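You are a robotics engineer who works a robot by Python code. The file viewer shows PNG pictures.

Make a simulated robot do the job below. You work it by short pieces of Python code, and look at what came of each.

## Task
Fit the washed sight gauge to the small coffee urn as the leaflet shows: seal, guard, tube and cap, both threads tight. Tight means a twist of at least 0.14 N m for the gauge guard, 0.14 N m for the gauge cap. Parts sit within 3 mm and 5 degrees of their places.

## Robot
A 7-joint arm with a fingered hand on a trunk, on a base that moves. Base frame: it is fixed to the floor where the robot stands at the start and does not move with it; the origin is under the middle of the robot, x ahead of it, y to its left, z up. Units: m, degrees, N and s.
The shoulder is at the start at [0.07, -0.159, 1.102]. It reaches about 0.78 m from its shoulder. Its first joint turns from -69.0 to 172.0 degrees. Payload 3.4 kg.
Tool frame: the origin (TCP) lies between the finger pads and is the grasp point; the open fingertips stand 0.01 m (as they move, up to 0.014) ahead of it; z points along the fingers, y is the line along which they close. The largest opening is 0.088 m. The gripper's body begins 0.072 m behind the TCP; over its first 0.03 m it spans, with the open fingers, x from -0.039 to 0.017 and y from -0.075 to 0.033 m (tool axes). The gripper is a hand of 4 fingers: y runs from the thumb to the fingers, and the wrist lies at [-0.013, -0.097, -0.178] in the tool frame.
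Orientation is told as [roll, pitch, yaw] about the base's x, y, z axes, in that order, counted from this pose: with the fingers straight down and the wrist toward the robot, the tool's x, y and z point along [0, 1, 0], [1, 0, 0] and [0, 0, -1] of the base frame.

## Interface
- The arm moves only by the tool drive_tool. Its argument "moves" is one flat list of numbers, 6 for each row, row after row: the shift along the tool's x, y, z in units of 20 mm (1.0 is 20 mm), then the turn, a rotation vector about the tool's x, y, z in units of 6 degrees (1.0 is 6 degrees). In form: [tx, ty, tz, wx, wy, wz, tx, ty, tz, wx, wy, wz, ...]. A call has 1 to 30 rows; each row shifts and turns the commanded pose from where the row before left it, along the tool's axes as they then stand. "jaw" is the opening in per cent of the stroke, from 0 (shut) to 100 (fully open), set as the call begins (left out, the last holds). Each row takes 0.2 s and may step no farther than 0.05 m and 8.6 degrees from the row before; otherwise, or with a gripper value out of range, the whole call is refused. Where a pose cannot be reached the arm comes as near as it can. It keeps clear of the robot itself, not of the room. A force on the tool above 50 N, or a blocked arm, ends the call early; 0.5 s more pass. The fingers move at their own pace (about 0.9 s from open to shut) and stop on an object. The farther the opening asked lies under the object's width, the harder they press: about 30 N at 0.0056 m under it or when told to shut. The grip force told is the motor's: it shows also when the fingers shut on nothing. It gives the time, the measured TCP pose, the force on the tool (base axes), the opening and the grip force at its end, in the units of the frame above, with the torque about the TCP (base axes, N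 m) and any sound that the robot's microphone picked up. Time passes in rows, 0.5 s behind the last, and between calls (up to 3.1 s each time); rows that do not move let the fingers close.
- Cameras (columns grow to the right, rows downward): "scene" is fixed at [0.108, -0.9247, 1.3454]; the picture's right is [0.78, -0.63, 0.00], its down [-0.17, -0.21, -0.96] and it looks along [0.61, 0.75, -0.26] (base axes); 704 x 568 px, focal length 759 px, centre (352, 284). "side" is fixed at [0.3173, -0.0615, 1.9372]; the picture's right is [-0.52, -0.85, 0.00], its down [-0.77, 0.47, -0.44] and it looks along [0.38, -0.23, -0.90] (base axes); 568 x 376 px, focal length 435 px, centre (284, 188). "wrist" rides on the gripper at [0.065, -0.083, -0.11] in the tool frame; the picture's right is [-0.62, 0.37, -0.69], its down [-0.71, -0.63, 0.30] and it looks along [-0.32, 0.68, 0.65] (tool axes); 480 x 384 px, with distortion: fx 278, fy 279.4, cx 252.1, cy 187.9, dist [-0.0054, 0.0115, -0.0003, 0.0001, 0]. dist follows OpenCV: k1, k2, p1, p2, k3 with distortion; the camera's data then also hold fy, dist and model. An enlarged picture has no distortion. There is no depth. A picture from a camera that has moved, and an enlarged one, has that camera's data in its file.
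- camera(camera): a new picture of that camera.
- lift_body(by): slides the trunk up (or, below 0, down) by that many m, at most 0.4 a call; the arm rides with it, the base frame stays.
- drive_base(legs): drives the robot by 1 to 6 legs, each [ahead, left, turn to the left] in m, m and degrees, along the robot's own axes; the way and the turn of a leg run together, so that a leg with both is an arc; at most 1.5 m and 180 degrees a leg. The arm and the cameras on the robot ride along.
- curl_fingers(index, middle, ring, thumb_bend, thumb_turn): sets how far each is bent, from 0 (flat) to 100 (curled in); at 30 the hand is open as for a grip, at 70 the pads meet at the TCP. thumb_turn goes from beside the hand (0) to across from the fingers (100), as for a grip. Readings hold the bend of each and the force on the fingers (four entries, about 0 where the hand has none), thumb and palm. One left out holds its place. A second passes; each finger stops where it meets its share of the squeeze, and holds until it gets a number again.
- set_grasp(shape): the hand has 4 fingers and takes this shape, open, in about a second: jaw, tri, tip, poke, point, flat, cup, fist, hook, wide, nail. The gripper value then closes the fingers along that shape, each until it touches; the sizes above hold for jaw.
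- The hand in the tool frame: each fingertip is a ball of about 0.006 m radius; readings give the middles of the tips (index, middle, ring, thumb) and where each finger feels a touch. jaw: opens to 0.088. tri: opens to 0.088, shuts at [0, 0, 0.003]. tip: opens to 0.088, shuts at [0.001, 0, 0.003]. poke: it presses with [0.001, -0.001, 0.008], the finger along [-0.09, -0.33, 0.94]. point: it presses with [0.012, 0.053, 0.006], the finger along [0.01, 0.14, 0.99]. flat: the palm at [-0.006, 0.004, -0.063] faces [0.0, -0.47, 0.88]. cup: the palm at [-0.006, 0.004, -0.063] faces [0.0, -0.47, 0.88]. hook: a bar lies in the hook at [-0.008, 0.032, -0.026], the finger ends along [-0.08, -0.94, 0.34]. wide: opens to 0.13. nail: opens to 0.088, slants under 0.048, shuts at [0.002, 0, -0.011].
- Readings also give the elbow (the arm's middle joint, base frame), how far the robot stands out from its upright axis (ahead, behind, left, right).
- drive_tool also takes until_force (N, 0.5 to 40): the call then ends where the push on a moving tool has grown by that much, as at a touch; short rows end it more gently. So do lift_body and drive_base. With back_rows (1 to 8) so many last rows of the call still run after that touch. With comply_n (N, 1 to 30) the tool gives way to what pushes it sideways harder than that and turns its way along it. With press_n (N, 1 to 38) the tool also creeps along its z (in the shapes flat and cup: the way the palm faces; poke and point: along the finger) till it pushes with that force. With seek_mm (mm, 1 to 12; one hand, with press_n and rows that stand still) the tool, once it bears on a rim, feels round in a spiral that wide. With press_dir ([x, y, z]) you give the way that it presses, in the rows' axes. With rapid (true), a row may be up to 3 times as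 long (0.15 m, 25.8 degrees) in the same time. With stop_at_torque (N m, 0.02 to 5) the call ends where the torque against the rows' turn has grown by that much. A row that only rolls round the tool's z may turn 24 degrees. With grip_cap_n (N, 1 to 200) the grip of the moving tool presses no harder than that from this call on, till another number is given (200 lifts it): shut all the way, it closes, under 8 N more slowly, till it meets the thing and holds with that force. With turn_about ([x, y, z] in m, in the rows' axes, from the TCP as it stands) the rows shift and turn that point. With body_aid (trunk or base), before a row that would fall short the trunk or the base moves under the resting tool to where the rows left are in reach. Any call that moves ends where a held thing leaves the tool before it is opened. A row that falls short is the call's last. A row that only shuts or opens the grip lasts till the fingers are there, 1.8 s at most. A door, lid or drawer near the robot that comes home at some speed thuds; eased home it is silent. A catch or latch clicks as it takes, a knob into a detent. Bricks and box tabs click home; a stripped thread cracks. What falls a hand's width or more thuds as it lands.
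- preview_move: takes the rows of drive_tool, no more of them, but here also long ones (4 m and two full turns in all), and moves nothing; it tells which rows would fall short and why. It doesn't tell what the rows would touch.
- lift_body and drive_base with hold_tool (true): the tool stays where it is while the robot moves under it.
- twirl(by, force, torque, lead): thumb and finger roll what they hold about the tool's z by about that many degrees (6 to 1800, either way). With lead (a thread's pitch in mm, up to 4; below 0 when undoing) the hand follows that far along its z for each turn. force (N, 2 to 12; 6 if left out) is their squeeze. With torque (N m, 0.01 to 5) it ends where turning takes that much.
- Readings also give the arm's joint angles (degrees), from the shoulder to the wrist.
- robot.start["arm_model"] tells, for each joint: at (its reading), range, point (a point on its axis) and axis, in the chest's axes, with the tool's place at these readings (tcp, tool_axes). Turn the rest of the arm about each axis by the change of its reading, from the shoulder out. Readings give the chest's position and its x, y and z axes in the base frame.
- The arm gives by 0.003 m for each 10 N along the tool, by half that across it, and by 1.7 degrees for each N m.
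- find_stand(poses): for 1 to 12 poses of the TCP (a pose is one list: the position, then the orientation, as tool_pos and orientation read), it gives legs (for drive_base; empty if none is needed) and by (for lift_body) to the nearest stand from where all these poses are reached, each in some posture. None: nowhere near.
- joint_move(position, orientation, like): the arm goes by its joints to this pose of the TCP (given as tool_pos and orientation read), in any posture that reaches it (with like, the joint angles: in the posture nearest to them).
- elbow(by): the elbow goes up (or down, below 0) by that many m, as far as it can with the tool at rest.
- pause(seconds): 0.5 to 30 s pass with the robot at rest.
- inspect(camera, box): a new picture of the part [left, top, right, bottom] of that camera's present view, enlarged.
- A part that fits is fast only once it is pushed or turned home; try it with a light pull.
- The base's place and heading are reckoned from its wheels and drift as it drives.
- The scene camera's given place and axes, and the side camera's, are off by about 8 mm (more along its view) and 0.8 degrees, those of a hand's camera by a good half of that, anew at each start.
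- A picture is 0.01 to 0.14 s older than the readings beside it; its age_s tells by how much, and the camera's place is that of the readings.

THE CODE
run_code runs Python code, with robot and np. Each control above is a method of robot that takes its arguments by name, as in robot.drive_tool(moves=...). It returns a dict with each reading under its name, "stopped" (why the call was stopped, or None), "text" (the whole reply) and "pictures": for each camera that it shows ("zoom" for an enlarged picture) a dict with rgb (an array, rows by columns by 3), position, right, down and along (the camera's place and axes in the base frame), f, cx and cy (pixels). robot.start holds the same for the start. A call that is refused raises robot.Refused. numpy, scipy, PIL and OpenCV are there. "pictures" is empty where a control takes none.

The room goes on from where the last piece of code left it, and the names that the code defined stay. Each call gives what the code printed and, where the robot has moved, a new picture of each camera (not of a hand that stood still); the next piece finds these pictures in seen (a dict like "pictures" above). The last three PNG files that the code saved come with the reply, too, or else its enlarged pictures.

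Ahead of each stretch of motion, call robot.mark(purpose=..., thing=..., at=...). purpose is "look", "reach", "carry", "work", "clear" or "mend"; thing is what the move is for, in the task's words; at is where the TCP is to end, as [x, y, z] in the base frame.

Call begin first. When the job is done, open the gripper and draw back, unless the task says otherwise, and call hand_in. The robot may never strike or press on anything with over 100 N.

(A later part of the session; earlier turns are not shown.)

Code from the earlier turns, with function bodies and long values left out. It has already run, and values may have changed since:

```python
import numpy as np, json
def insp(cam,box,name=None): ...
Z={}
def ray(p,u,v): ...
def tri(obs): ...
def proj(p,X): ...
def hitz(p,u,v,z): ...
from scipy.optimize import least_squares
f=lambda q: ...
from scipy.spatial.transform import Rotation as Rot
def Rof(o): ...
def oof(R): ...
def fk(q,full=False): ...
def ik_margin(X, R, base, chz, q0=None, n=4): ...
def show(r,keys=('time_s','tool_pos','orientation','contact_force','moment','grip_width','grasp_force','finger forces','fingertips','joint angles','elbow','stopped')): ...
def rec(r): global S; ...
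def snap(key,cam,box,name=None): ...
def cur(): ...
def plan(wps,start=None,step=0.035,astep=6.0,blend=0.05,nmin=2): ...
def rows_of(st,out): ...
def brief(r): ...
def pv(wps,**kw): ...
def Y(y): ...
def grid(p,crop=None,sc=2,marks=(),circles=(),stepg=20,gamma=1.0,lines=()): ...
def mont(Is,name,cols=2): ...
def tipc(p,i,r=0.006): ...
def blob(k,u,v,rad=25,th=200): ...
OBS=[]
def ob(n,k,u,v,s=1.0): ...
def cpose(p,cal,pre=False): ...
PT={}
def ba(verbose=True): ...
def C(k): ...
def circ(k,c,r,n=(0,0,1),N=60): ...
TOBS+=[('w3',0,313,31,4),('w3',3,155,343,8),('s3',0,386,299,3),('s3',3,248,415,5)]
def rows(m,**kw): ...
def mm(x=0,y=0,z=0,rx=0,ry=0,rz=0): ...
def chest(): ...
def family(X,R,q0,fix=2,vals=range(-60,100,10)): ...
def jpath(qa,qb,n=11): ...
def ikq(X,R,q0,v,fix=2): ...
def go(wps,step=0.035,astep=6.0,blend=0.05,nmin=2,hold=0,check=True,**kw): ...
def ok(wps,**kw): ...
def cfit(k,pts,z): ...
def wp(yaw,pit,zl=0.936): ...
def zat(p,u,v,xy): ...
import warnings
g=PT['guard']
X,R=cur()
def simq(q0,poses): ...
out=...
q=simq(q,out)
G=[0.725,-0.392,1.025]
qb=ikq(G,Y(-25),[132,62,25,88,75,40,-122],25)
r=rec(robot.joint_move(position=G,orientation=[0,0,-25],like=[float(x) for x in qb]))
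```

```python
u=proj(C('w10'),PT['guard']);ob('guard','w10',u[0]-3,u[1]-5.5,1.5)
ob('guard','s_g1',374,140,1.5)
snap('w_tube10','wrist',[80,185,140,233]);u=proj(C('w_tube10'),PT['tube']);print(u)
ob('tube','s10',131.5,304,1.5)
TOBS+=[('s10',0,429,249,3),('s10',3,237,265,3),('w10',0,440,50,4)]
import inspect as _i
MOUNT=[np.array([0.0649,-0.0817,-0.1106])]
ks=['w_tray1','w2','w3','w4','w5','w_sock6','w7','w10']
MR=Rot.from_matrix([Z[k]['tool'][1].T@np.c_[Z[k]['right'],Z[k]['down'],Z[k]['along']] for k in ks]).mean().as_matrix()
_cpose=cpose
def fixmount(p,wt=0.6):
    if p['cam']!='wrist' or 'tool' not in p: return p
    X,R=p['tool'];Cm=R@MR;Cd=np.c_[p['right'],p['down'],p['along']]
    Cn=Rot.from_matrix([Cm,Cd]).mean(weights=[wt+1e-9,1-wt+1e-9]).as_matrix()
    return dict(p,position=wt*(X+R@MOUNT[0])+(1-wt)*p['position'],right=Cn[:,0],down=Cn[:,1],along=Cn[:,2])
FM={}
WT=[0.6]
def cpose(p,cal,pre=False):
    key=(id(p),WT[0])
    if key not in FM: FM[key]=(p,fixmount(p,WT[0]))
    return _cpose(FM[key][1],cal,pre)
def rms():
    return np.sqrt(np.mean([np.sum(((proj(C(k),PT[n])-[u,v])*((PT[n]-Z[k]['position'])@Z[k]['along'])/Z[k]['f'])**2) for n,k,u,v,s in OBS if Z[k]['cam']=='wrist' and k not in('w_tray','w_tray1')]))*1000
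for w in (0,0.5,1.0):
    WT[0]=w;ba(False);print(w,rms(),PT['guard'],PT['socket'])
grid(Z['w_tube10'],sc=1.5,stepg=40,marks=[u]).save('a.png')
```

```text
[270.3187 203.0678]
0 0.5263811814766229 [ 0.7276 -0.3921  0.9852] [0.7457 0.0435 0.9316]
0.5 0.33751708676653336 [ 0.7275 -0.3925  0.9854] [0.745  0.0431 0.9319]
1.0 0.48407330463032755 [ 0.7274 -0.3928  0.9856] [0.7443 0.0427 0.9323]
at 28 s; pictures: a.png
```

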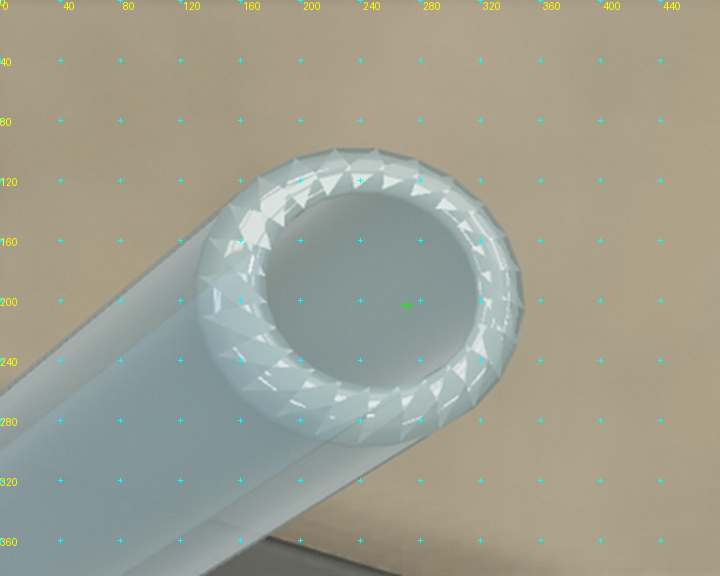

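```python
WT[0]=0.5;ob('tube','w_tube10',249,192,3);ba()
def etool(k):
    p=fixmount(Z[k],WT[0]);R=np.c_[p['right'],p['down'],p['along']]@MR.T;return p['position']-R@MOUNT[0],R
Xe,Re=etool('w10');off=Xe-cur()[0];print('reading offset',off*1000)
tgt=PT['guard']+[0,0,-0.0155]-Y(-25)@[0,-0.0005,0]-off
robot.mark(purpose='reach',thing='gauge guard',at=[float(v) for v in tgt])
go([(tgt+[0,0,0.03],Y(-25)),(tgt,Y(-25))],step=0.014,blend=0.012,jaw=44)
snap('w11','wrist',[185,180,305,276]);snap('s11','scene',[430,360,510,440])
Xe,Re=etool('w11');print('guard in tool',Re.T@(PT['guard']-Xe)*1000)
grid(Z['w11'],sc=2,stepg=40,lines=[circ('w11',PT['guard'],.0095),circ('w11',PT['guard']-[0,0,.012],.012)]).save('a.png')
grid(Z['s11'],sc=1.5,stepg=40,circles=[tipc(C('s11'),0),tipc(C('s11'),3)],lines=[circ('s11',PT['guard'],.0095)]).save('b.png')
```

```text
scene [  1.6  -0.8 -14.4] [-0.28  0.25  0.17]
side [ -3.8   0.2 -10.2] [ 0.28  0.07 -0.11]
wrist [-4.4  2.2  6. ] [ 0.04 -0.05  0.21]
base [-2.6 -1.4  0.5] []
cap [ 0.7314 -0.2674  0.8424] [0.5 0.4 0.5]
guard [ 0.7275 -0.3925  0.9855] [0.4 0.3 0.4]
screw1 [ 0.7676 -0.1813  0.8096] [0.6 0.4 0.6]
screw2 [ 0.6953 -0.1801  0.8099] [0.5 0.4 0.5]
screw3 [ 0.6911 -0.4224  0.8093] [0.7 0.5 0.8]
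screw4 [ 0.763  -0.4238  0.8095] [1.  0.6 1. ]
seal [ 0.7179 -0.2251  0.8271] [0.4 0.3 0.4]
socket [0.7451 0.043  0.9318] [0.7 0.5 0.8]
tube [ 0.7288 -0.3321  0.9928] [0.4 0.4 0.4]
big res [(('guard', 'w_tray'), [3.5, -1.0]), (('s_tip2', 3), [-1.9, -0.8]), (('s10', 0), [1.4, -0.1])]
reading offset [-0.5347  0.9037 -0.1699]
{'time_s': 30.2, 'stopped': None, 'tool_pos': [0.7289, -0.3925, 0.9697], 'orientation': [0.0, 0.1, -25.2], 'contact_force': [-0.8, -0.7, 0.7], 'moment': [0.03, 0.0, 0.03], 'grip_width': 0.038, 'grasp_force': 0.0, 'finger forces': [0.0, 0.1, 0.1, 0.0, 0.0, 0.0], 'joint angles': [132.5, 64.4, 23.5, 86.1, 79.0, 37.5, -127.4]}
tips [0.0002, 0.0255, 0.003] [0.0003, -0.0274, 0.0022]
  >> joints allow a turn about the tool's z of: [110.0, -20.0]
guard in tool [ -0.9745  -0.5844 -15.8205]
at 30 s; pictures: scene, wrist, side, a.png, b.png
```

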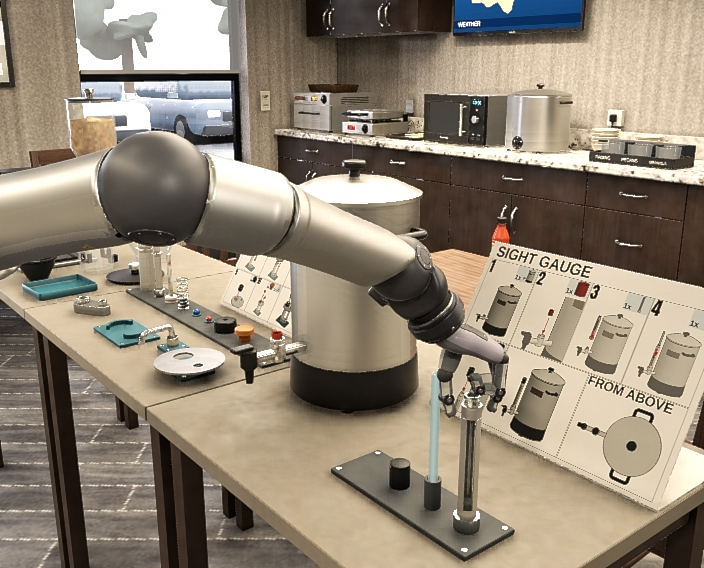

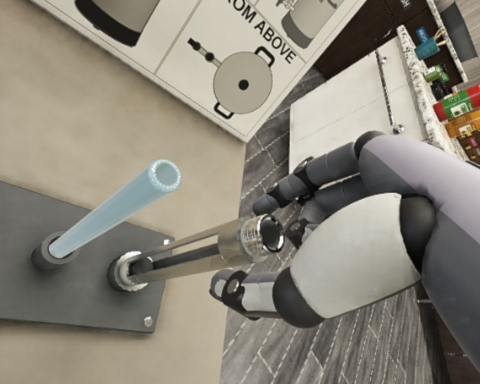

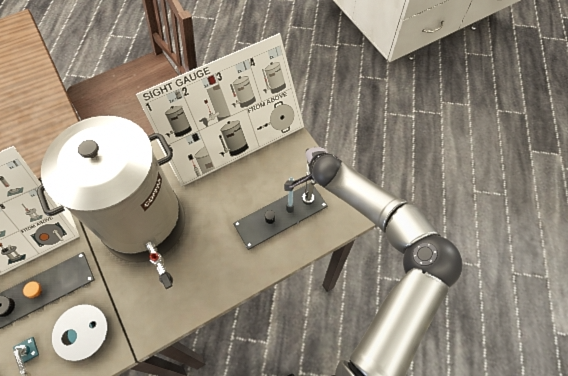

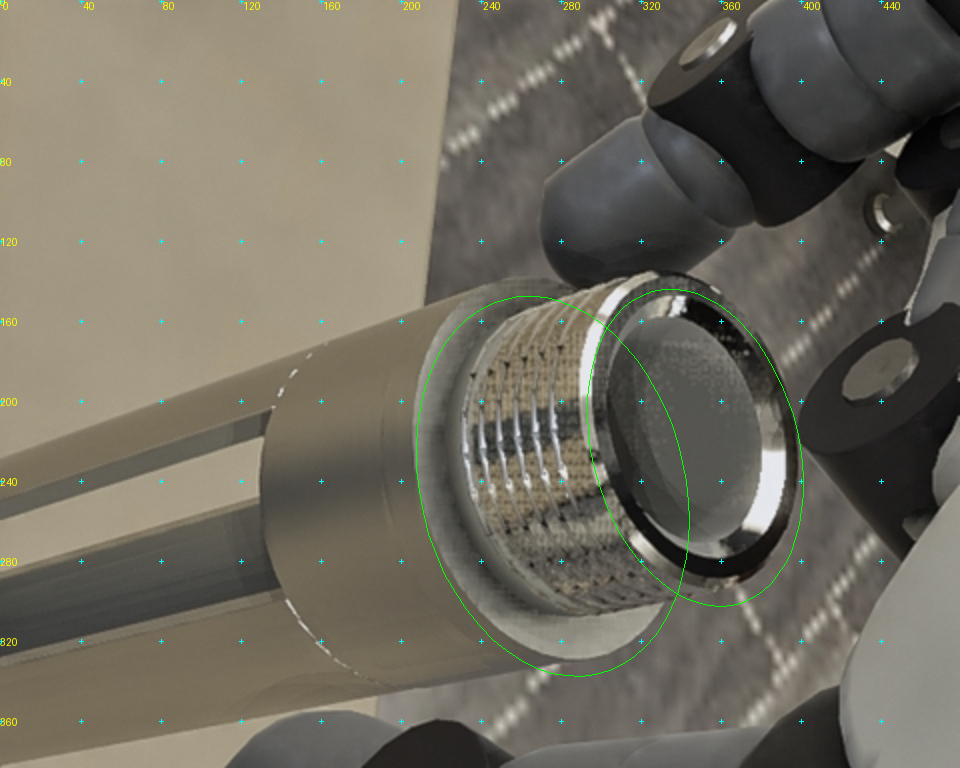

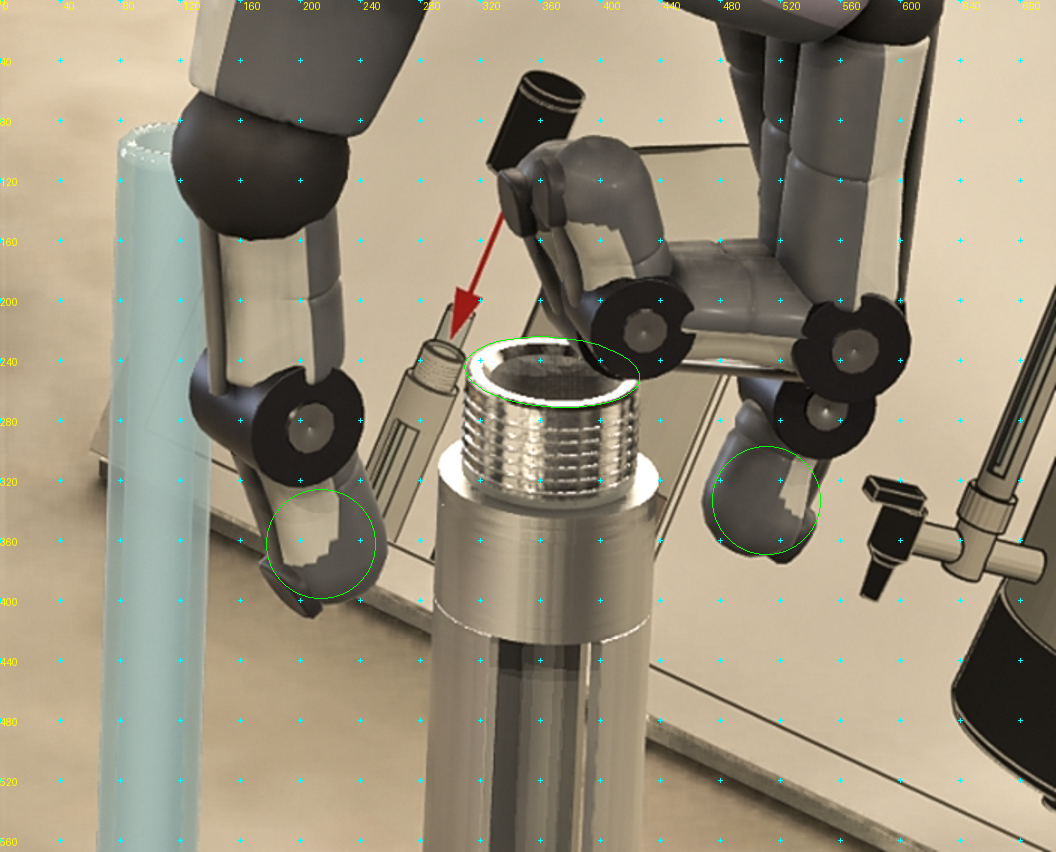

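```python
robot.mark(purpose='reach',thing='gauge guard',at=[0.728,-0.3925,0.97])
r=rows([mm()],jaw=0,grip_cap_n=10)
snap('w12','wrist',[185,180,305,276],'a');snap('s12','scene',[430,360,510,440],'b')
if 0.017<r['grip_width']<0.027:
    X,R=cur()
    robot.mark(purpose='carry',thing='gauge guard',at=[0.745,0.043,1.10])
    go([(X+[0,0,0.05],R)],step=0.012,until_force=6)
    snap('s13','scene',[400,330,540,545],'c')
```

```text
{'time_s': 31.7, 'stopped': None, 'tool_pos': [0.7291, -0.3925, 0.9695], 'orientation': [0.0, 0.1, -25.2], 'contact_force': [0.2, 0.0, 0.3], 'moment': [0.02, 0.0, 0.01], 'grip_width': 0.0201, 'grasp_force': 9.9, 'finger forces': [8.3, 0.0, 0.0, 0.1, 8.2, 0.0], 'joint angles': [132.5, 64.4, 23.5, 86.0, 79.0, 37.5, -127.3]}
tips [-0.0002, 0.0133, 0.003] [-0.0001, -0.0167, 0.0021]
  >> mean force: [-0.02, -0.05, 0.05]
  >> touch: [[0.0001, 0.0103, 0.0022], -, -, [0.0002, -0.0135, 0.0022]]
  >> joints allow a turn about the tool's z of: [110.0, -20.0]
{'time_s': 34.3, 'stopped': None, 'tool_pos': [0.7277, -0.3938, 1.02], 'orientation': [0.1, 0.1, -25.2], 'contact_force': [-0.1, -0.9, -0.9], 'moment': [0.0, 0.02, 0.03], 'grip_width': 0.0191, 'grasp_force': 9.8, 'finger forces': [8.8, 0.1, 0.0, 0.0, 8.8, 0.0], 'joint angles': [139.7, 65.3, 24.3, 86.3, 83.6, 44.4, -133.5]}
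tips [0.0006, 0.0133, 0.0035] [-0.0001, -0.0167, 0.0021]
  >> touch: [[0.0005, 0.0116, 0.0036], -, -, [0.0001, -0.0131, 0.0025]]
  >> joints allow a turn about the tool's z of: [110.0, -20.0]
at 34 s; pictures: scene, wrist, side, a.png, b.png, c.png
```

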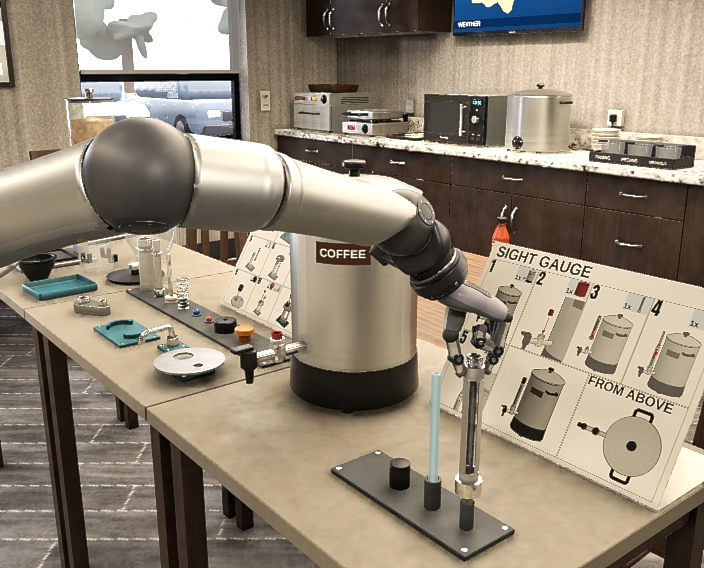

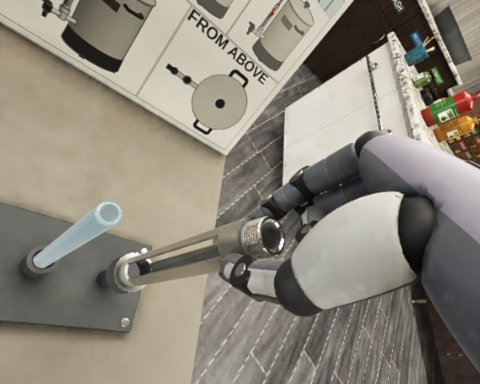

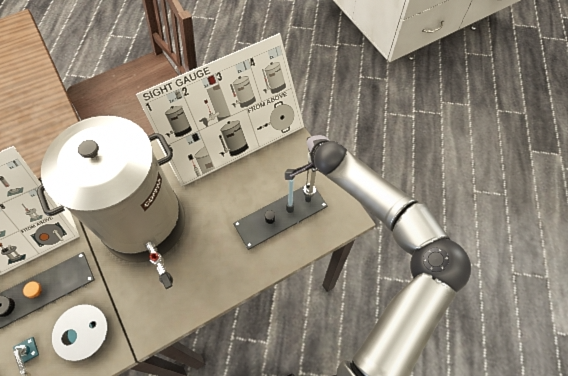

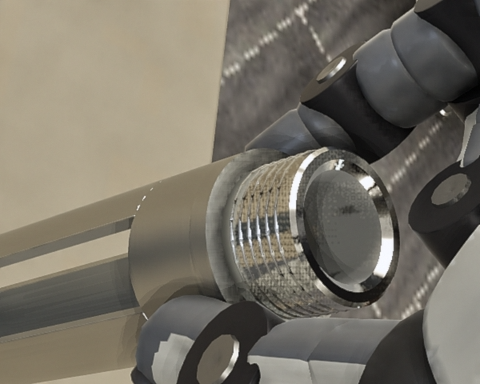

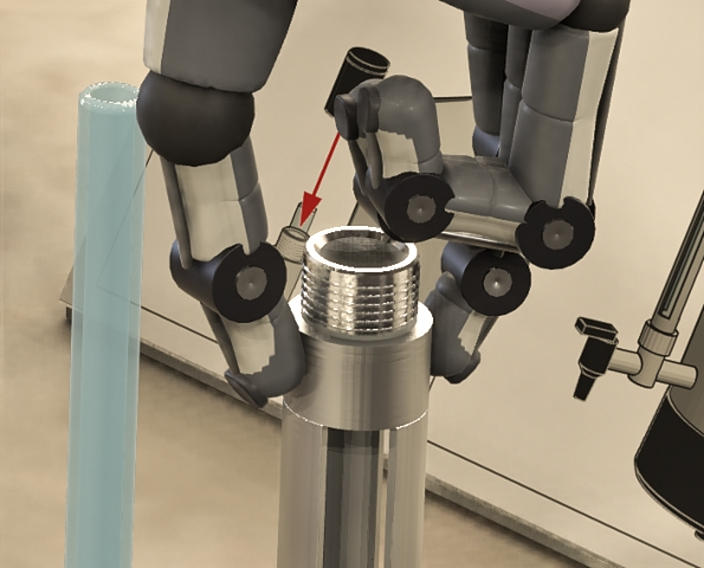

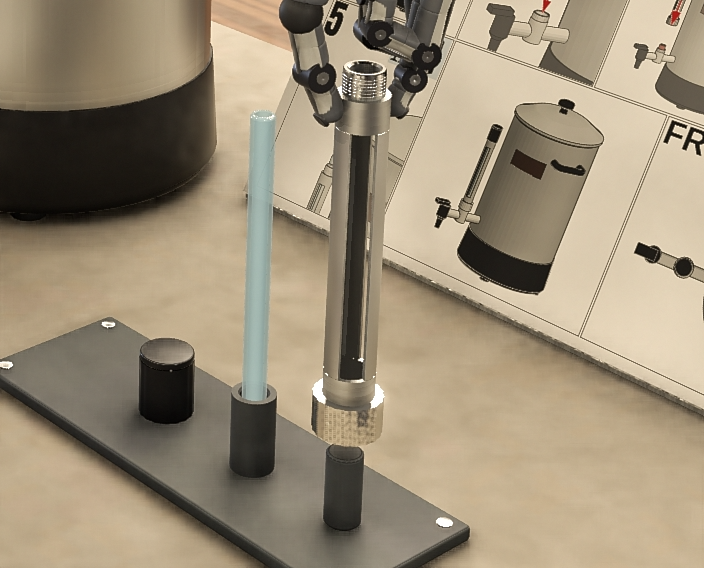

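```python
kn=tri([(C('s_urn'),391,34),(C('d_urn'),174,85)]);print('knob',kn)
# lid rim from the side camera's ellipse, height from scene
rimd=[(82,130),(302,98),(205,22),(170,208),(270,168),(115,55)]
zr=1.150
c=cfit('d_urn',rimd,zr);print(c)
p=C('s_urn')
for u,v in ((252.5,96),(530,99)):
    print(zat(p,u,v,kn[0]))
for u,v in ((262,250),(521,250)): print('wall',zat(p,u,v,kn[0]))
print('axis dist',np.linalg.norm(kn[0][:2]-PT['socket'][:2]))
SK=PT['socket']
w=[([0.675,-0.365,1.06],Y(-22)),([0.695,-0.06,1.125],Y(-12)),([SK[0]-0.002,SK[1],1.115],Y(-10))]
print(ok(w,step=0.03,blend=0.06))
```

```text
knob (array([0.9048, 0.0389, 1.2063]), [np.float64(1.9512801790171985e-05), np.float64(1.9512801790130968e-05)])
(array([0.9112, 0.04  , 1.15  ]), np.float64(0.11580201970081593), array([192.1618, 108.9621]), np.float64(0.00382977060802063))
(np.float64(1.1571194828640674), np.float64(-0.11409280768221605))
(np.float64(1.1543558144069614), np.float64(0.11437356037286747))
wall (np.float64(1.0265377562104636), np.float64(-0.10938619133541899))
wall (np.float64(1.0263291942811776), np.float64(0.10979806688173874))
axis dist 0.15974130030506692
(19, 'every row is in reach')
at 34 s; pictures: scene, wrist, side
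```

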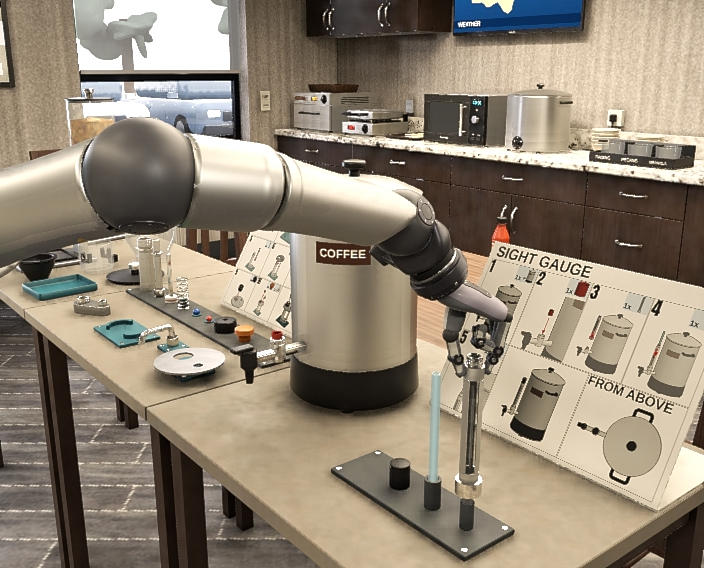

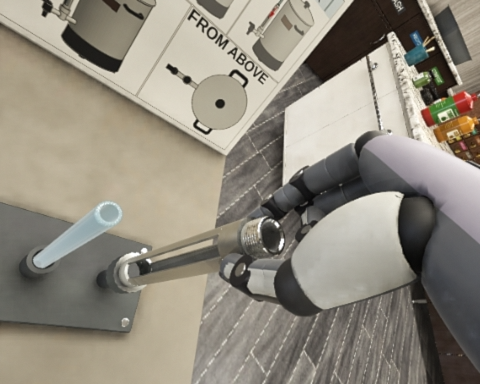

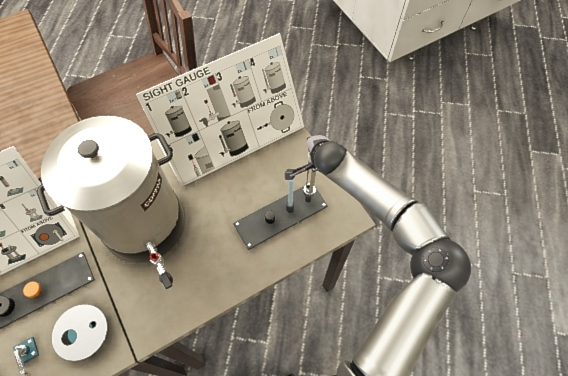

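```python
URN=np.array([0.905,0.039])
robot.mark(purpose='carry',thing='gauge guard',at=[0.745,0.043,1.10])
w=[([0.675,-0.365,1.06],Y(-22)),([0.695,-0.06,1.127],Y(-12)),([SK[0]-0.001,SK[1],1.116],Y(-10))]
go(w,step=0.028,blend=0.06,hold=1)
snap('w14a','wrist',[90,235,170,299]);snap('w14b','wrist',[205,190,305,270]);snap('s14a','scene',[245,300,310,365]);snap('s14b','scene',[235,190,315,270]);snap('d14','side',[115,215,195,285])
mont([grid(Z[k],sc=1.5,stepg=40) for k in ('w14a','w14b')],'a');mont([grid(Z[k],sc=1,stepg=40) for k in ('s14a','s14b')],'b');grid(Z['d14'],sc=1.5,stepg=40).save('c.png')
```

```text
{'time_s': 38.9, 'stopped': None, 'tool_pos': [0.7463, 0.0441, 1.1137], 'orientation': [-0.1, 0.1, -10.2], 'contact_force': [-0.5, 0.7, -1.2], 'moment': [0.01, -0.01, 0.0], 'grip_width': 0.0191, 'grasp_force': 10.1, 'finger forces': [8.7, 0.0, 0.1, 0.0, 8.6, 0.0], 'joint angles': [130.6, 15.6, 55.2, 89.9, 92.7, 62.3, -99.3]}
tips [0.0006, 0.0133, 0.0035] [-0.0001, -0.0167, 0.0021]
  >> touch: [[0.0007, 0.0108, 0.0033], -, -, [0.0002, -0.0119, 0.0024]]
  >> joints allow a turn about the tool's z of: [80.0, -50.0]
at 39 s; pictures: scene, wrist, side, a.png, b.png, c.png
```

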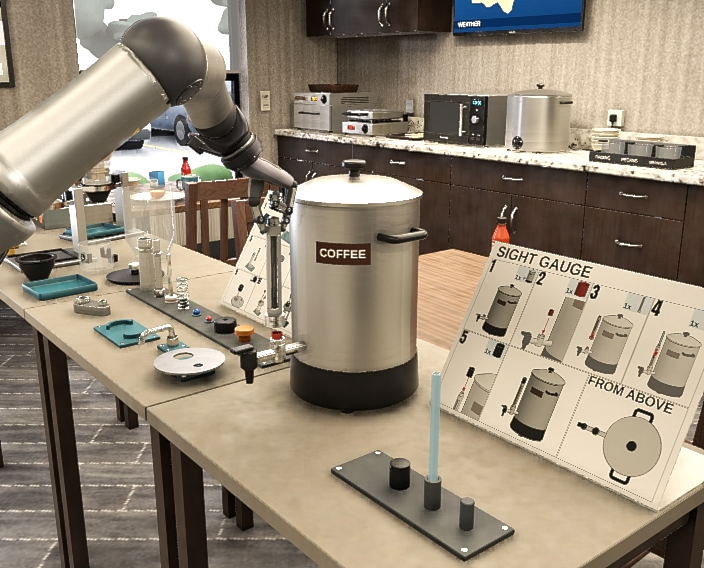

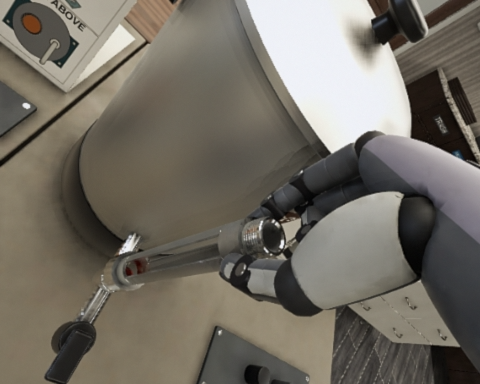

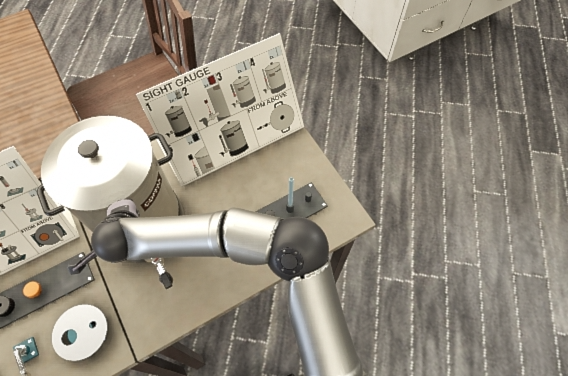

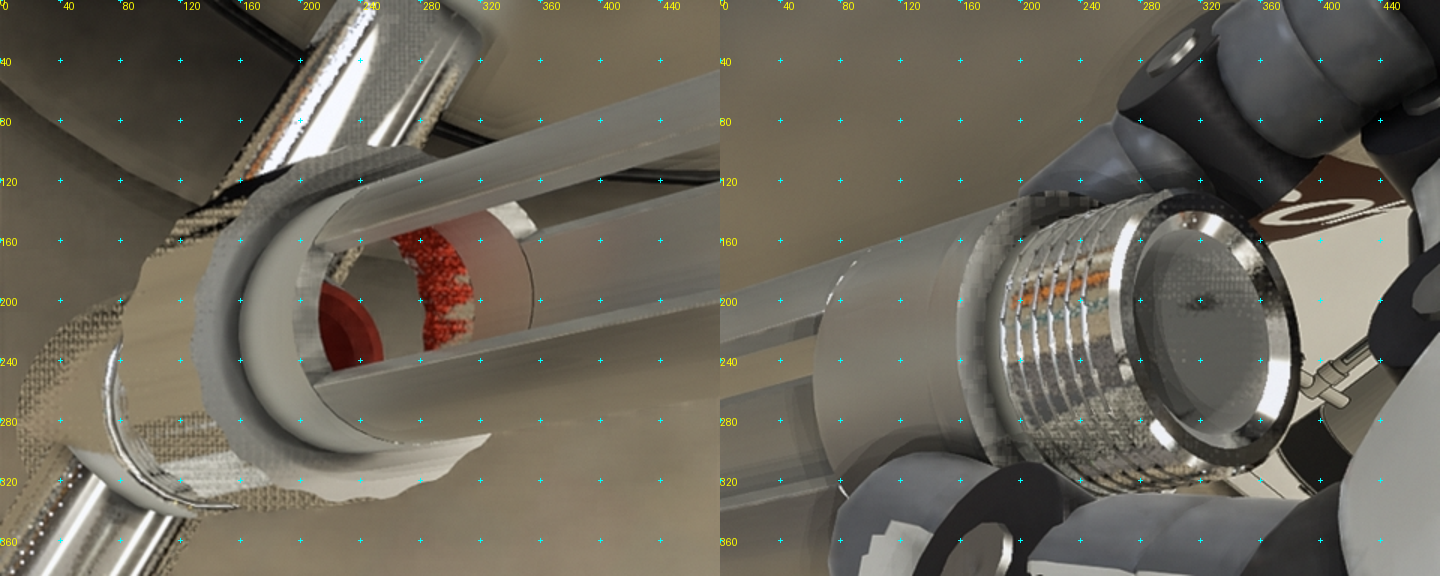

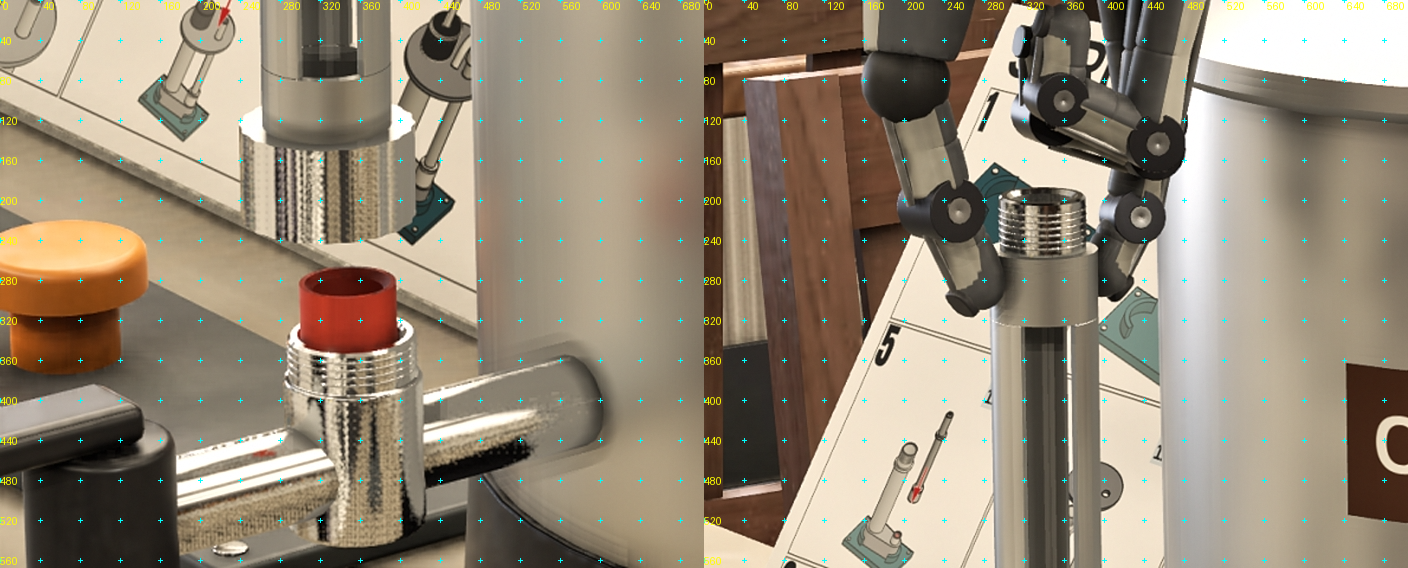

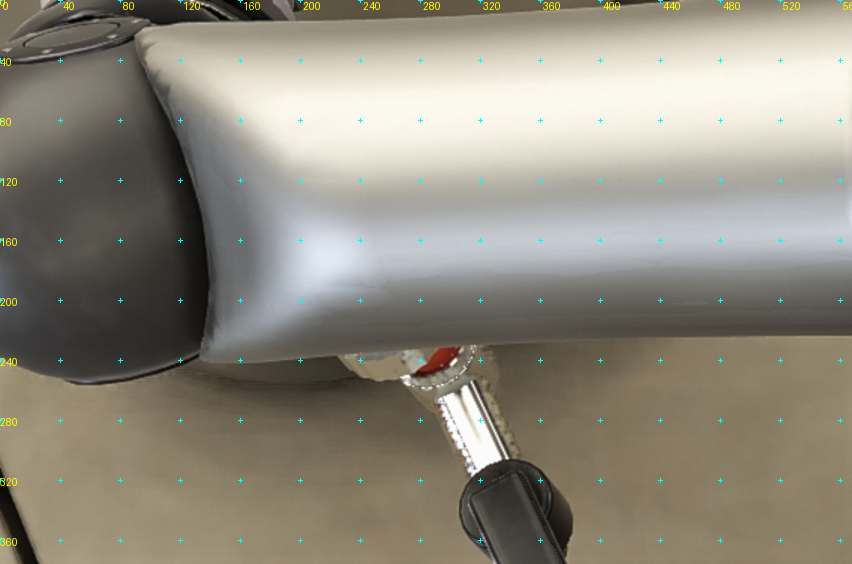

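```python
def cfitR(k,pts,z,Rr):
    p=C(k);Q=np.array([hitz(p,u,v,z)[:2] for u,v in pts]);best=None
    for a in range(4):
        s=least_squares(lambda c:np.linalg.norm(Q-c,axis=1)-Rr,Q.mean(0)+Rr*np.array([np.cos(a*1.57),np.sin(a*1.57)]))
        if best is None or s.cost<best.cost:best=s
    c=np.r_[best.x,z];return c,proj(p,c),np.abs(best.fun).max()
p=C('s14a');print('nut bot',zat(p,329,216,SK),'nut top',zat(p,327,122,SK),'rim',zat(p,350,335,SK),'seal',zat(p,347.5,282,SK),'shoulder',zat(p,351,380,SK))
print('top',zat(C('s14b'),338,197,SK),'collar',zat(C('s14b'),341.5,290,SK))
zn=zat(p,327,122,SK)[0]
cb=cfitR('w14a',[(159,222),(170,180),(200,143),(180,275),(230,301),(260,302)],zn,0.012);print('body',cb,cfit('w14a',[(159,222),(170,180),(200,143),(180,275),(230,301),(260,302)],zn))
cn=cfit('w14a',[(128,222),(145,150),(200,106),(245,96),(140,275),(190,320),(235,333),(290,320)],zn);print('nut',cn)
print('nut tri',tri([(C('w14a'),*cb[1]),(p,327,122)]))
ring6=cfit('w_sock6',[(112,180),(122,240),(155,287),(220,311),(130,125)],0.9228);print('ring6',ring6)
print('ring',cfitR('w14a',[(70,262),(80,300),(110,330),(150,338)],0.9228,ring6[1]),'seal',cfitR('w14a',[(213,186),(238,201),(252,225),(255,238)],0.9418,.0088))
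zt=zat(C('s14b'),338,197,SK)[0]
ct=cfit('w14b',[(267,200),(300,126),(345,140),(384,225),(375,285),(345,313),(300,290)],zt);print('top',ct)
print('top tri',tri([(C('w14b'),*ct[2]),(C('s14b'),338,197)]))
Xe,Re=etool('w14a');print(Xe,oof(Re),SK)
```

```text
nut bot (np.float64(0.9549311758593704), np.float64(-0.0032736294786500377)) nut top (np.float64(0.9732535165975746), np.float64(-0.003110727464047259)) rim (np.float64(0.9313861612575082), np.float64(-5.3522791538746826e-05)) seal (np.float64(0.9418541371384946), np.float64(-0.00022256506270216912)) shoulder (np.float64(0.9224687964400846), np.float64(-0.00011825161921436636))
top (np.float64(1.130833867314856), np.float64(-0.0010368369019415607)) collar (np.float64(1.110011652825031), np.float64(-0.0008846162343552092))
body (array([0.7438, 0.0484, 0.9733]), array([250.4755, 212.0686]), np.float64(0.00017265438490707274)) (array([0.7438, 0.0484, 0.9733]), np.float64(0.012021718400151173), array([250.6708, 211.9694]), np.float64(0.0001771440283383479))
nut (array([0.744 , 0.0487, 0.9733]), np.float64(0.016028307685579724), array([249.0575, 209.994 ]), np.float64(0.00051486550350021))
nut tri (array([0.7443, 0.0479, 0.972 ]), [np.float64(0.0002206401932420439), np.float64(0.00022064019324218056)])
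ring6 (array([0.7452, 0.0433, 0.9228]), np.float64(0.012539660534864277), array([216.9905, 200.4394]), np.float64(0.00020767717905265798))
ring (array([0.745 , 0.0431, 0.9228]), array([155.2662, 254.8835]), np.float64(0.00011947919708452798)) seal (array([0.7445, 0.0436, 0.9418]), array([196.2845, 244.5521]), np.float64(0.00012224196325584698))
top (array([0.7441, 0.0458, 1.1308]), np.float64(0.008891166562070642), array([327.8775, 216.2314]), np.float64(0.0004388874497038564))
top tri (array([0.7449, 0.045 , 1.1303]), [np.float64(0.00032354630262002243), np.float64(0.00032354630262009177)])
[0.7457 0.0455 1.1132] [ -0.1213   0.1814 -10.1724] [0.7451 0.043  0.9318]
at 39 s; pictures: none, as the robot has not moved
```

```python
X,R=cur()
R2=Rot.from_euler('xy',[-1.05,-0.25],degrees=True).as_matrix()@R
X2=X+[0.0004,-0.0024,-0.006]
robot.mark(purpose='carry',thing='gauge guard',at=[0.745,0.043,1.09])
go([(X2,R2),(X2+[0,0,-0.013],R2)],step=0.005,astep=0.6,blend=0.003,until_force=3)
def meas_guard(tag):
    snap('w%sa'%tag,'wrist',[90,235,170,299]);snap('s%sa'%tag,'scene',[245,300,310,365]);snap('s%sb'%tag,'scene',[235,190,315,270]);snap('w%sb'%tag,'wrist',[205,190,305,270])
def ov_guard(tag,zb):
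    k='w%sa'%tag;k2='s%sa'%tag;k3='s%sb'%tag;k4='w%sb'%tag
    c=lambda z:np.r_[0.7450,0.0431,z]
    a=grid(Z[k],sc=1.5,stepg=40,lines=[circ(k,c(zb+.0178),.012),circ(k,c(zb+.0178),.016),circ(k,c(.9228),.0125)])
    b=grid(Z[k4],sc=1.5,stepg=40,lines=[circ(k4,c(zb+.1645),.012),circ(k4,c(zb+.1765),.009)])
    mont([a,b],'a')
    mont([grid(Z[k2],sc=1,stepg=40,lines=[circ(k2,c(zb),.016),circ(k2,c(zb+.0178),.016)]),grid(Z[k3],sc=1,stepg=40,lines=[circ(k3,c(zb+.1645),.012),circ(k3,c(zb+.1765),.009)])],'b')
meas_guard('15');ov_guard('15',0.9545-0.019)
```

```text
{'time_s': 40.7, 'stopped': None, 'tool_pos': [0.7473, 0.0429, 1.0946], 'orientation': [-0.9, -0.3, -10.3], 'contact_force': [-0.2, -0.4, -0.4], 'moment': [0.02, -0.05, -0.02], 'grip_width': 0.0191, 'grasp_force': 9.8, 'finger forces': [8.5, 0.0, 0.0, 0.1, 8.6, 0.1], 'joint angles': [129.5, 15.2, 53.6, 91.2, 90.2, 60.9, -96.9]}
tips [0.0006, 0.0133, 0.0035] [-0.0001, -0.0167, 0.0021]
  >> touch: [[-0.0005, 0.0109, 0.0024], -, -, [0.0002, -0.012, 0.0023]]
  >> joints allow a turn about the tool's z of: [90.0, -50.0]
at 41 s; pictures: scene, wrist, side, a.png, b.png
```

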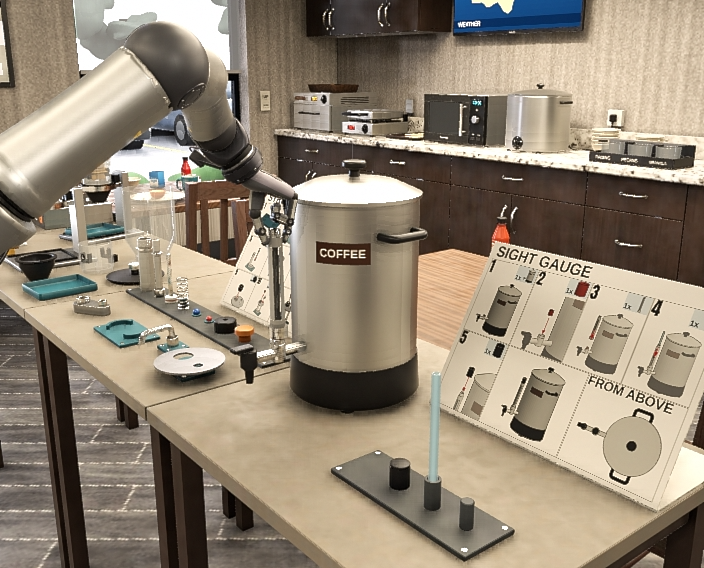

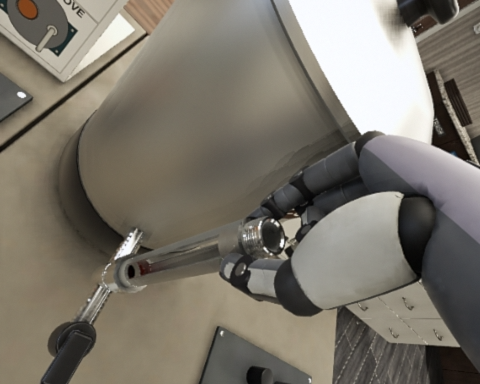

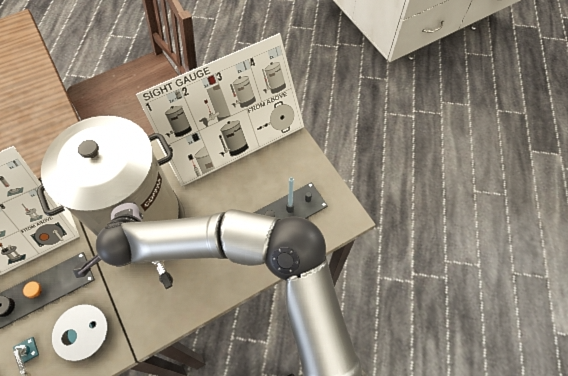

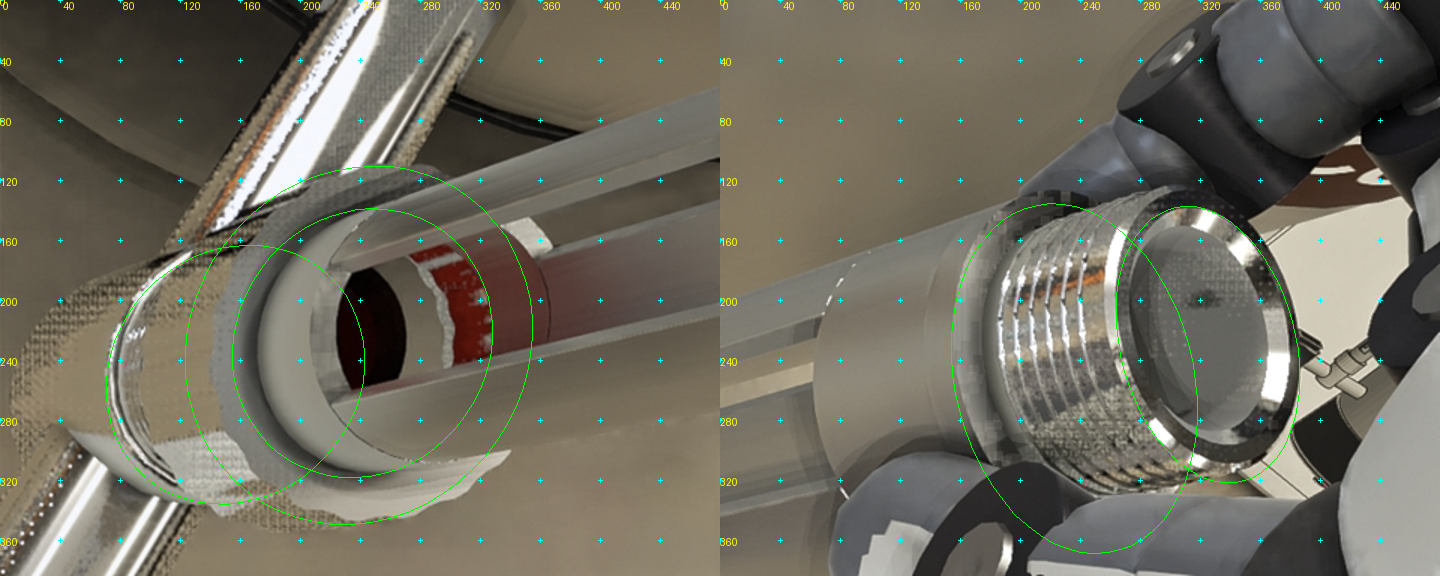

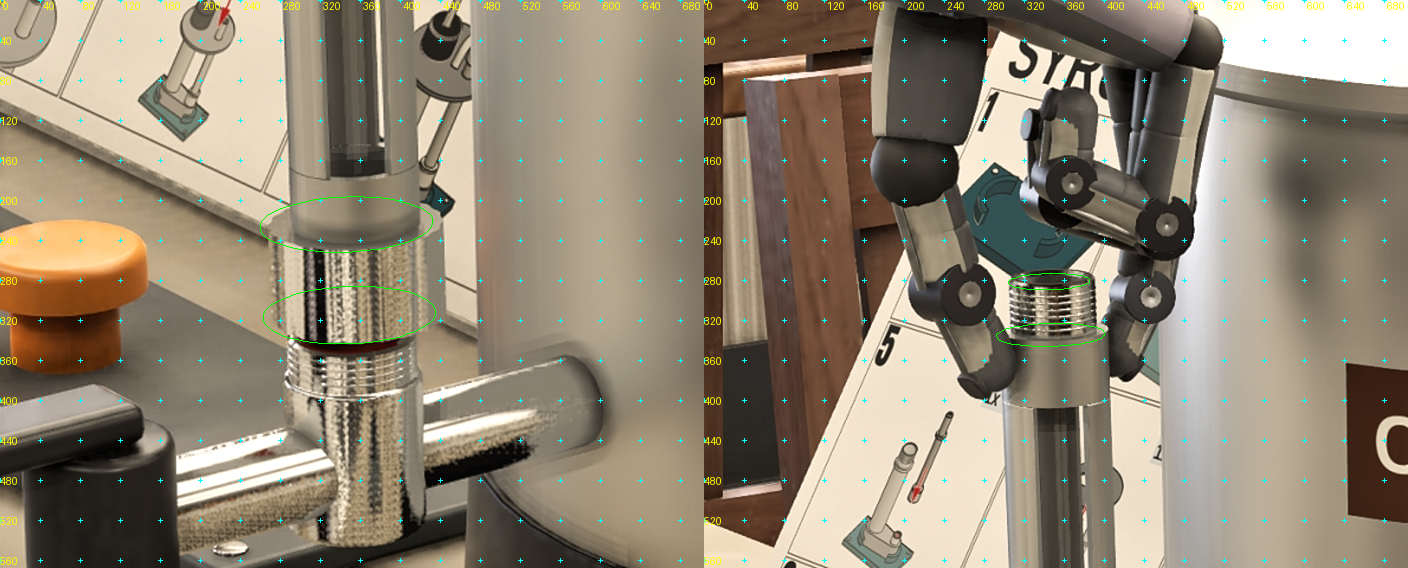

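```python
p=C('s15a');print('nut top',zat(p,356,223,SK),'nut bot',zat(p,359,315,SK));zn=zat(p,356,223,SK)[0]
cb=cfitR('w15a',[(171,230),(182,190),(212,153),(192,283),(243,313),(275,313)],zn,0.012);print('body',cb)
print('ring',cfitR('w15a',[(72,255),(78,215),(100,182),(85,295),(115,320)],0.9228,0.0125))
print('nut tri',tri([(C('w15a'),*cb[1]),(p,356,223)]))
print('top tri',tri([(C('w15b'),*ct[2]),(C('s15b'),347.5,278)]))
print(etool('w15a')[0])
```

```text
nut top (np.float64(0.9533741424231903), np.float64(0.0016754753910865777)) nut bot (np.float64(0.9352713062679843), np.float64(0.001727648521844602))
body (array([0.7464, 0.0413, 0.9534]), array([261.0466, 223.2965]), np.float64(0.0003573433973041648))
ring (array([0.7461, 0.0437, 0.9228]), array([160.1932, 239.0063]), np.float64(9.644083669341046e-05))
nut tri (array([0.7462, 0.0414, 0.9537]), [np.float64(0.00012009322880043021), np.float64(0.00012009322880052553)])
top tri (array([0.746 , 0.0436, 1.1124]), [np.float64(0.00015253634147405424), np.float64(0.0001525363414738934)])
[0.7476 0.043  1.0947]
at 41 s; pictures: none, as the robot has not moved
```

```python
X,R=cur()
R2=Rot.from_euler('xy',[0.6,0.0],degrees=True).as_matrix()@R
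X2=X+[-0.0006,0.0005,-0.001]
out=[(X2,R2)]+[(X2+[0,0,-0.0012*i],R2) for i in range(1,10)]
robot.mark(purpose='work',thing='gauge guard',at=[0.7465,0.0432,1.088])
rows(rows_of((X,R),out),until_force=2.5)
meas_guard('16');ov_guard('16',0.9353-(X[2]-cur()[0][2]))
```

```text
{'time_s': 43.1, 'stopped': "stopped in row 10: the force on the tool changed by as much as was asked; the commanded pose now lies on the row's line, as far along as the tool got", 'tool_pos': [0.7456, 0.0424, 1.0866], 'orientation': [-0.5, -0.5, -10.2], 'contact_force': [0.5, 1.0, 0.3], 'moment': [-0.03, 0.0, 0.01], 'grip_width': 0.0189, 'grasp_force': 10.1, 'finger forces': [9.0, 0.0, 0.0, 0.1, 9.1, 0.0], 'joint angles': [129.1, 15.4, 53.0, 92.1, 89.0, 59.9, -95.4]}
tips [0.0006, 0.0133, 0.0035] [0.0002, -0.0164, 0.0017]
  >> touch: [[-0.0005, 0.0112, 0.0038], -, -, [0.0007, -0.0119, 0.0026]]
  >> joints allow a turn about the tool's z of: [90.0, -50.0]
  >> stopped in row 10: the force on the tool changed by as much as was asked; the commanded pose now lies on the row's line, as far along as the tool got
at 43 s; pictures: scene, wrist, side, a.png, b.png
```

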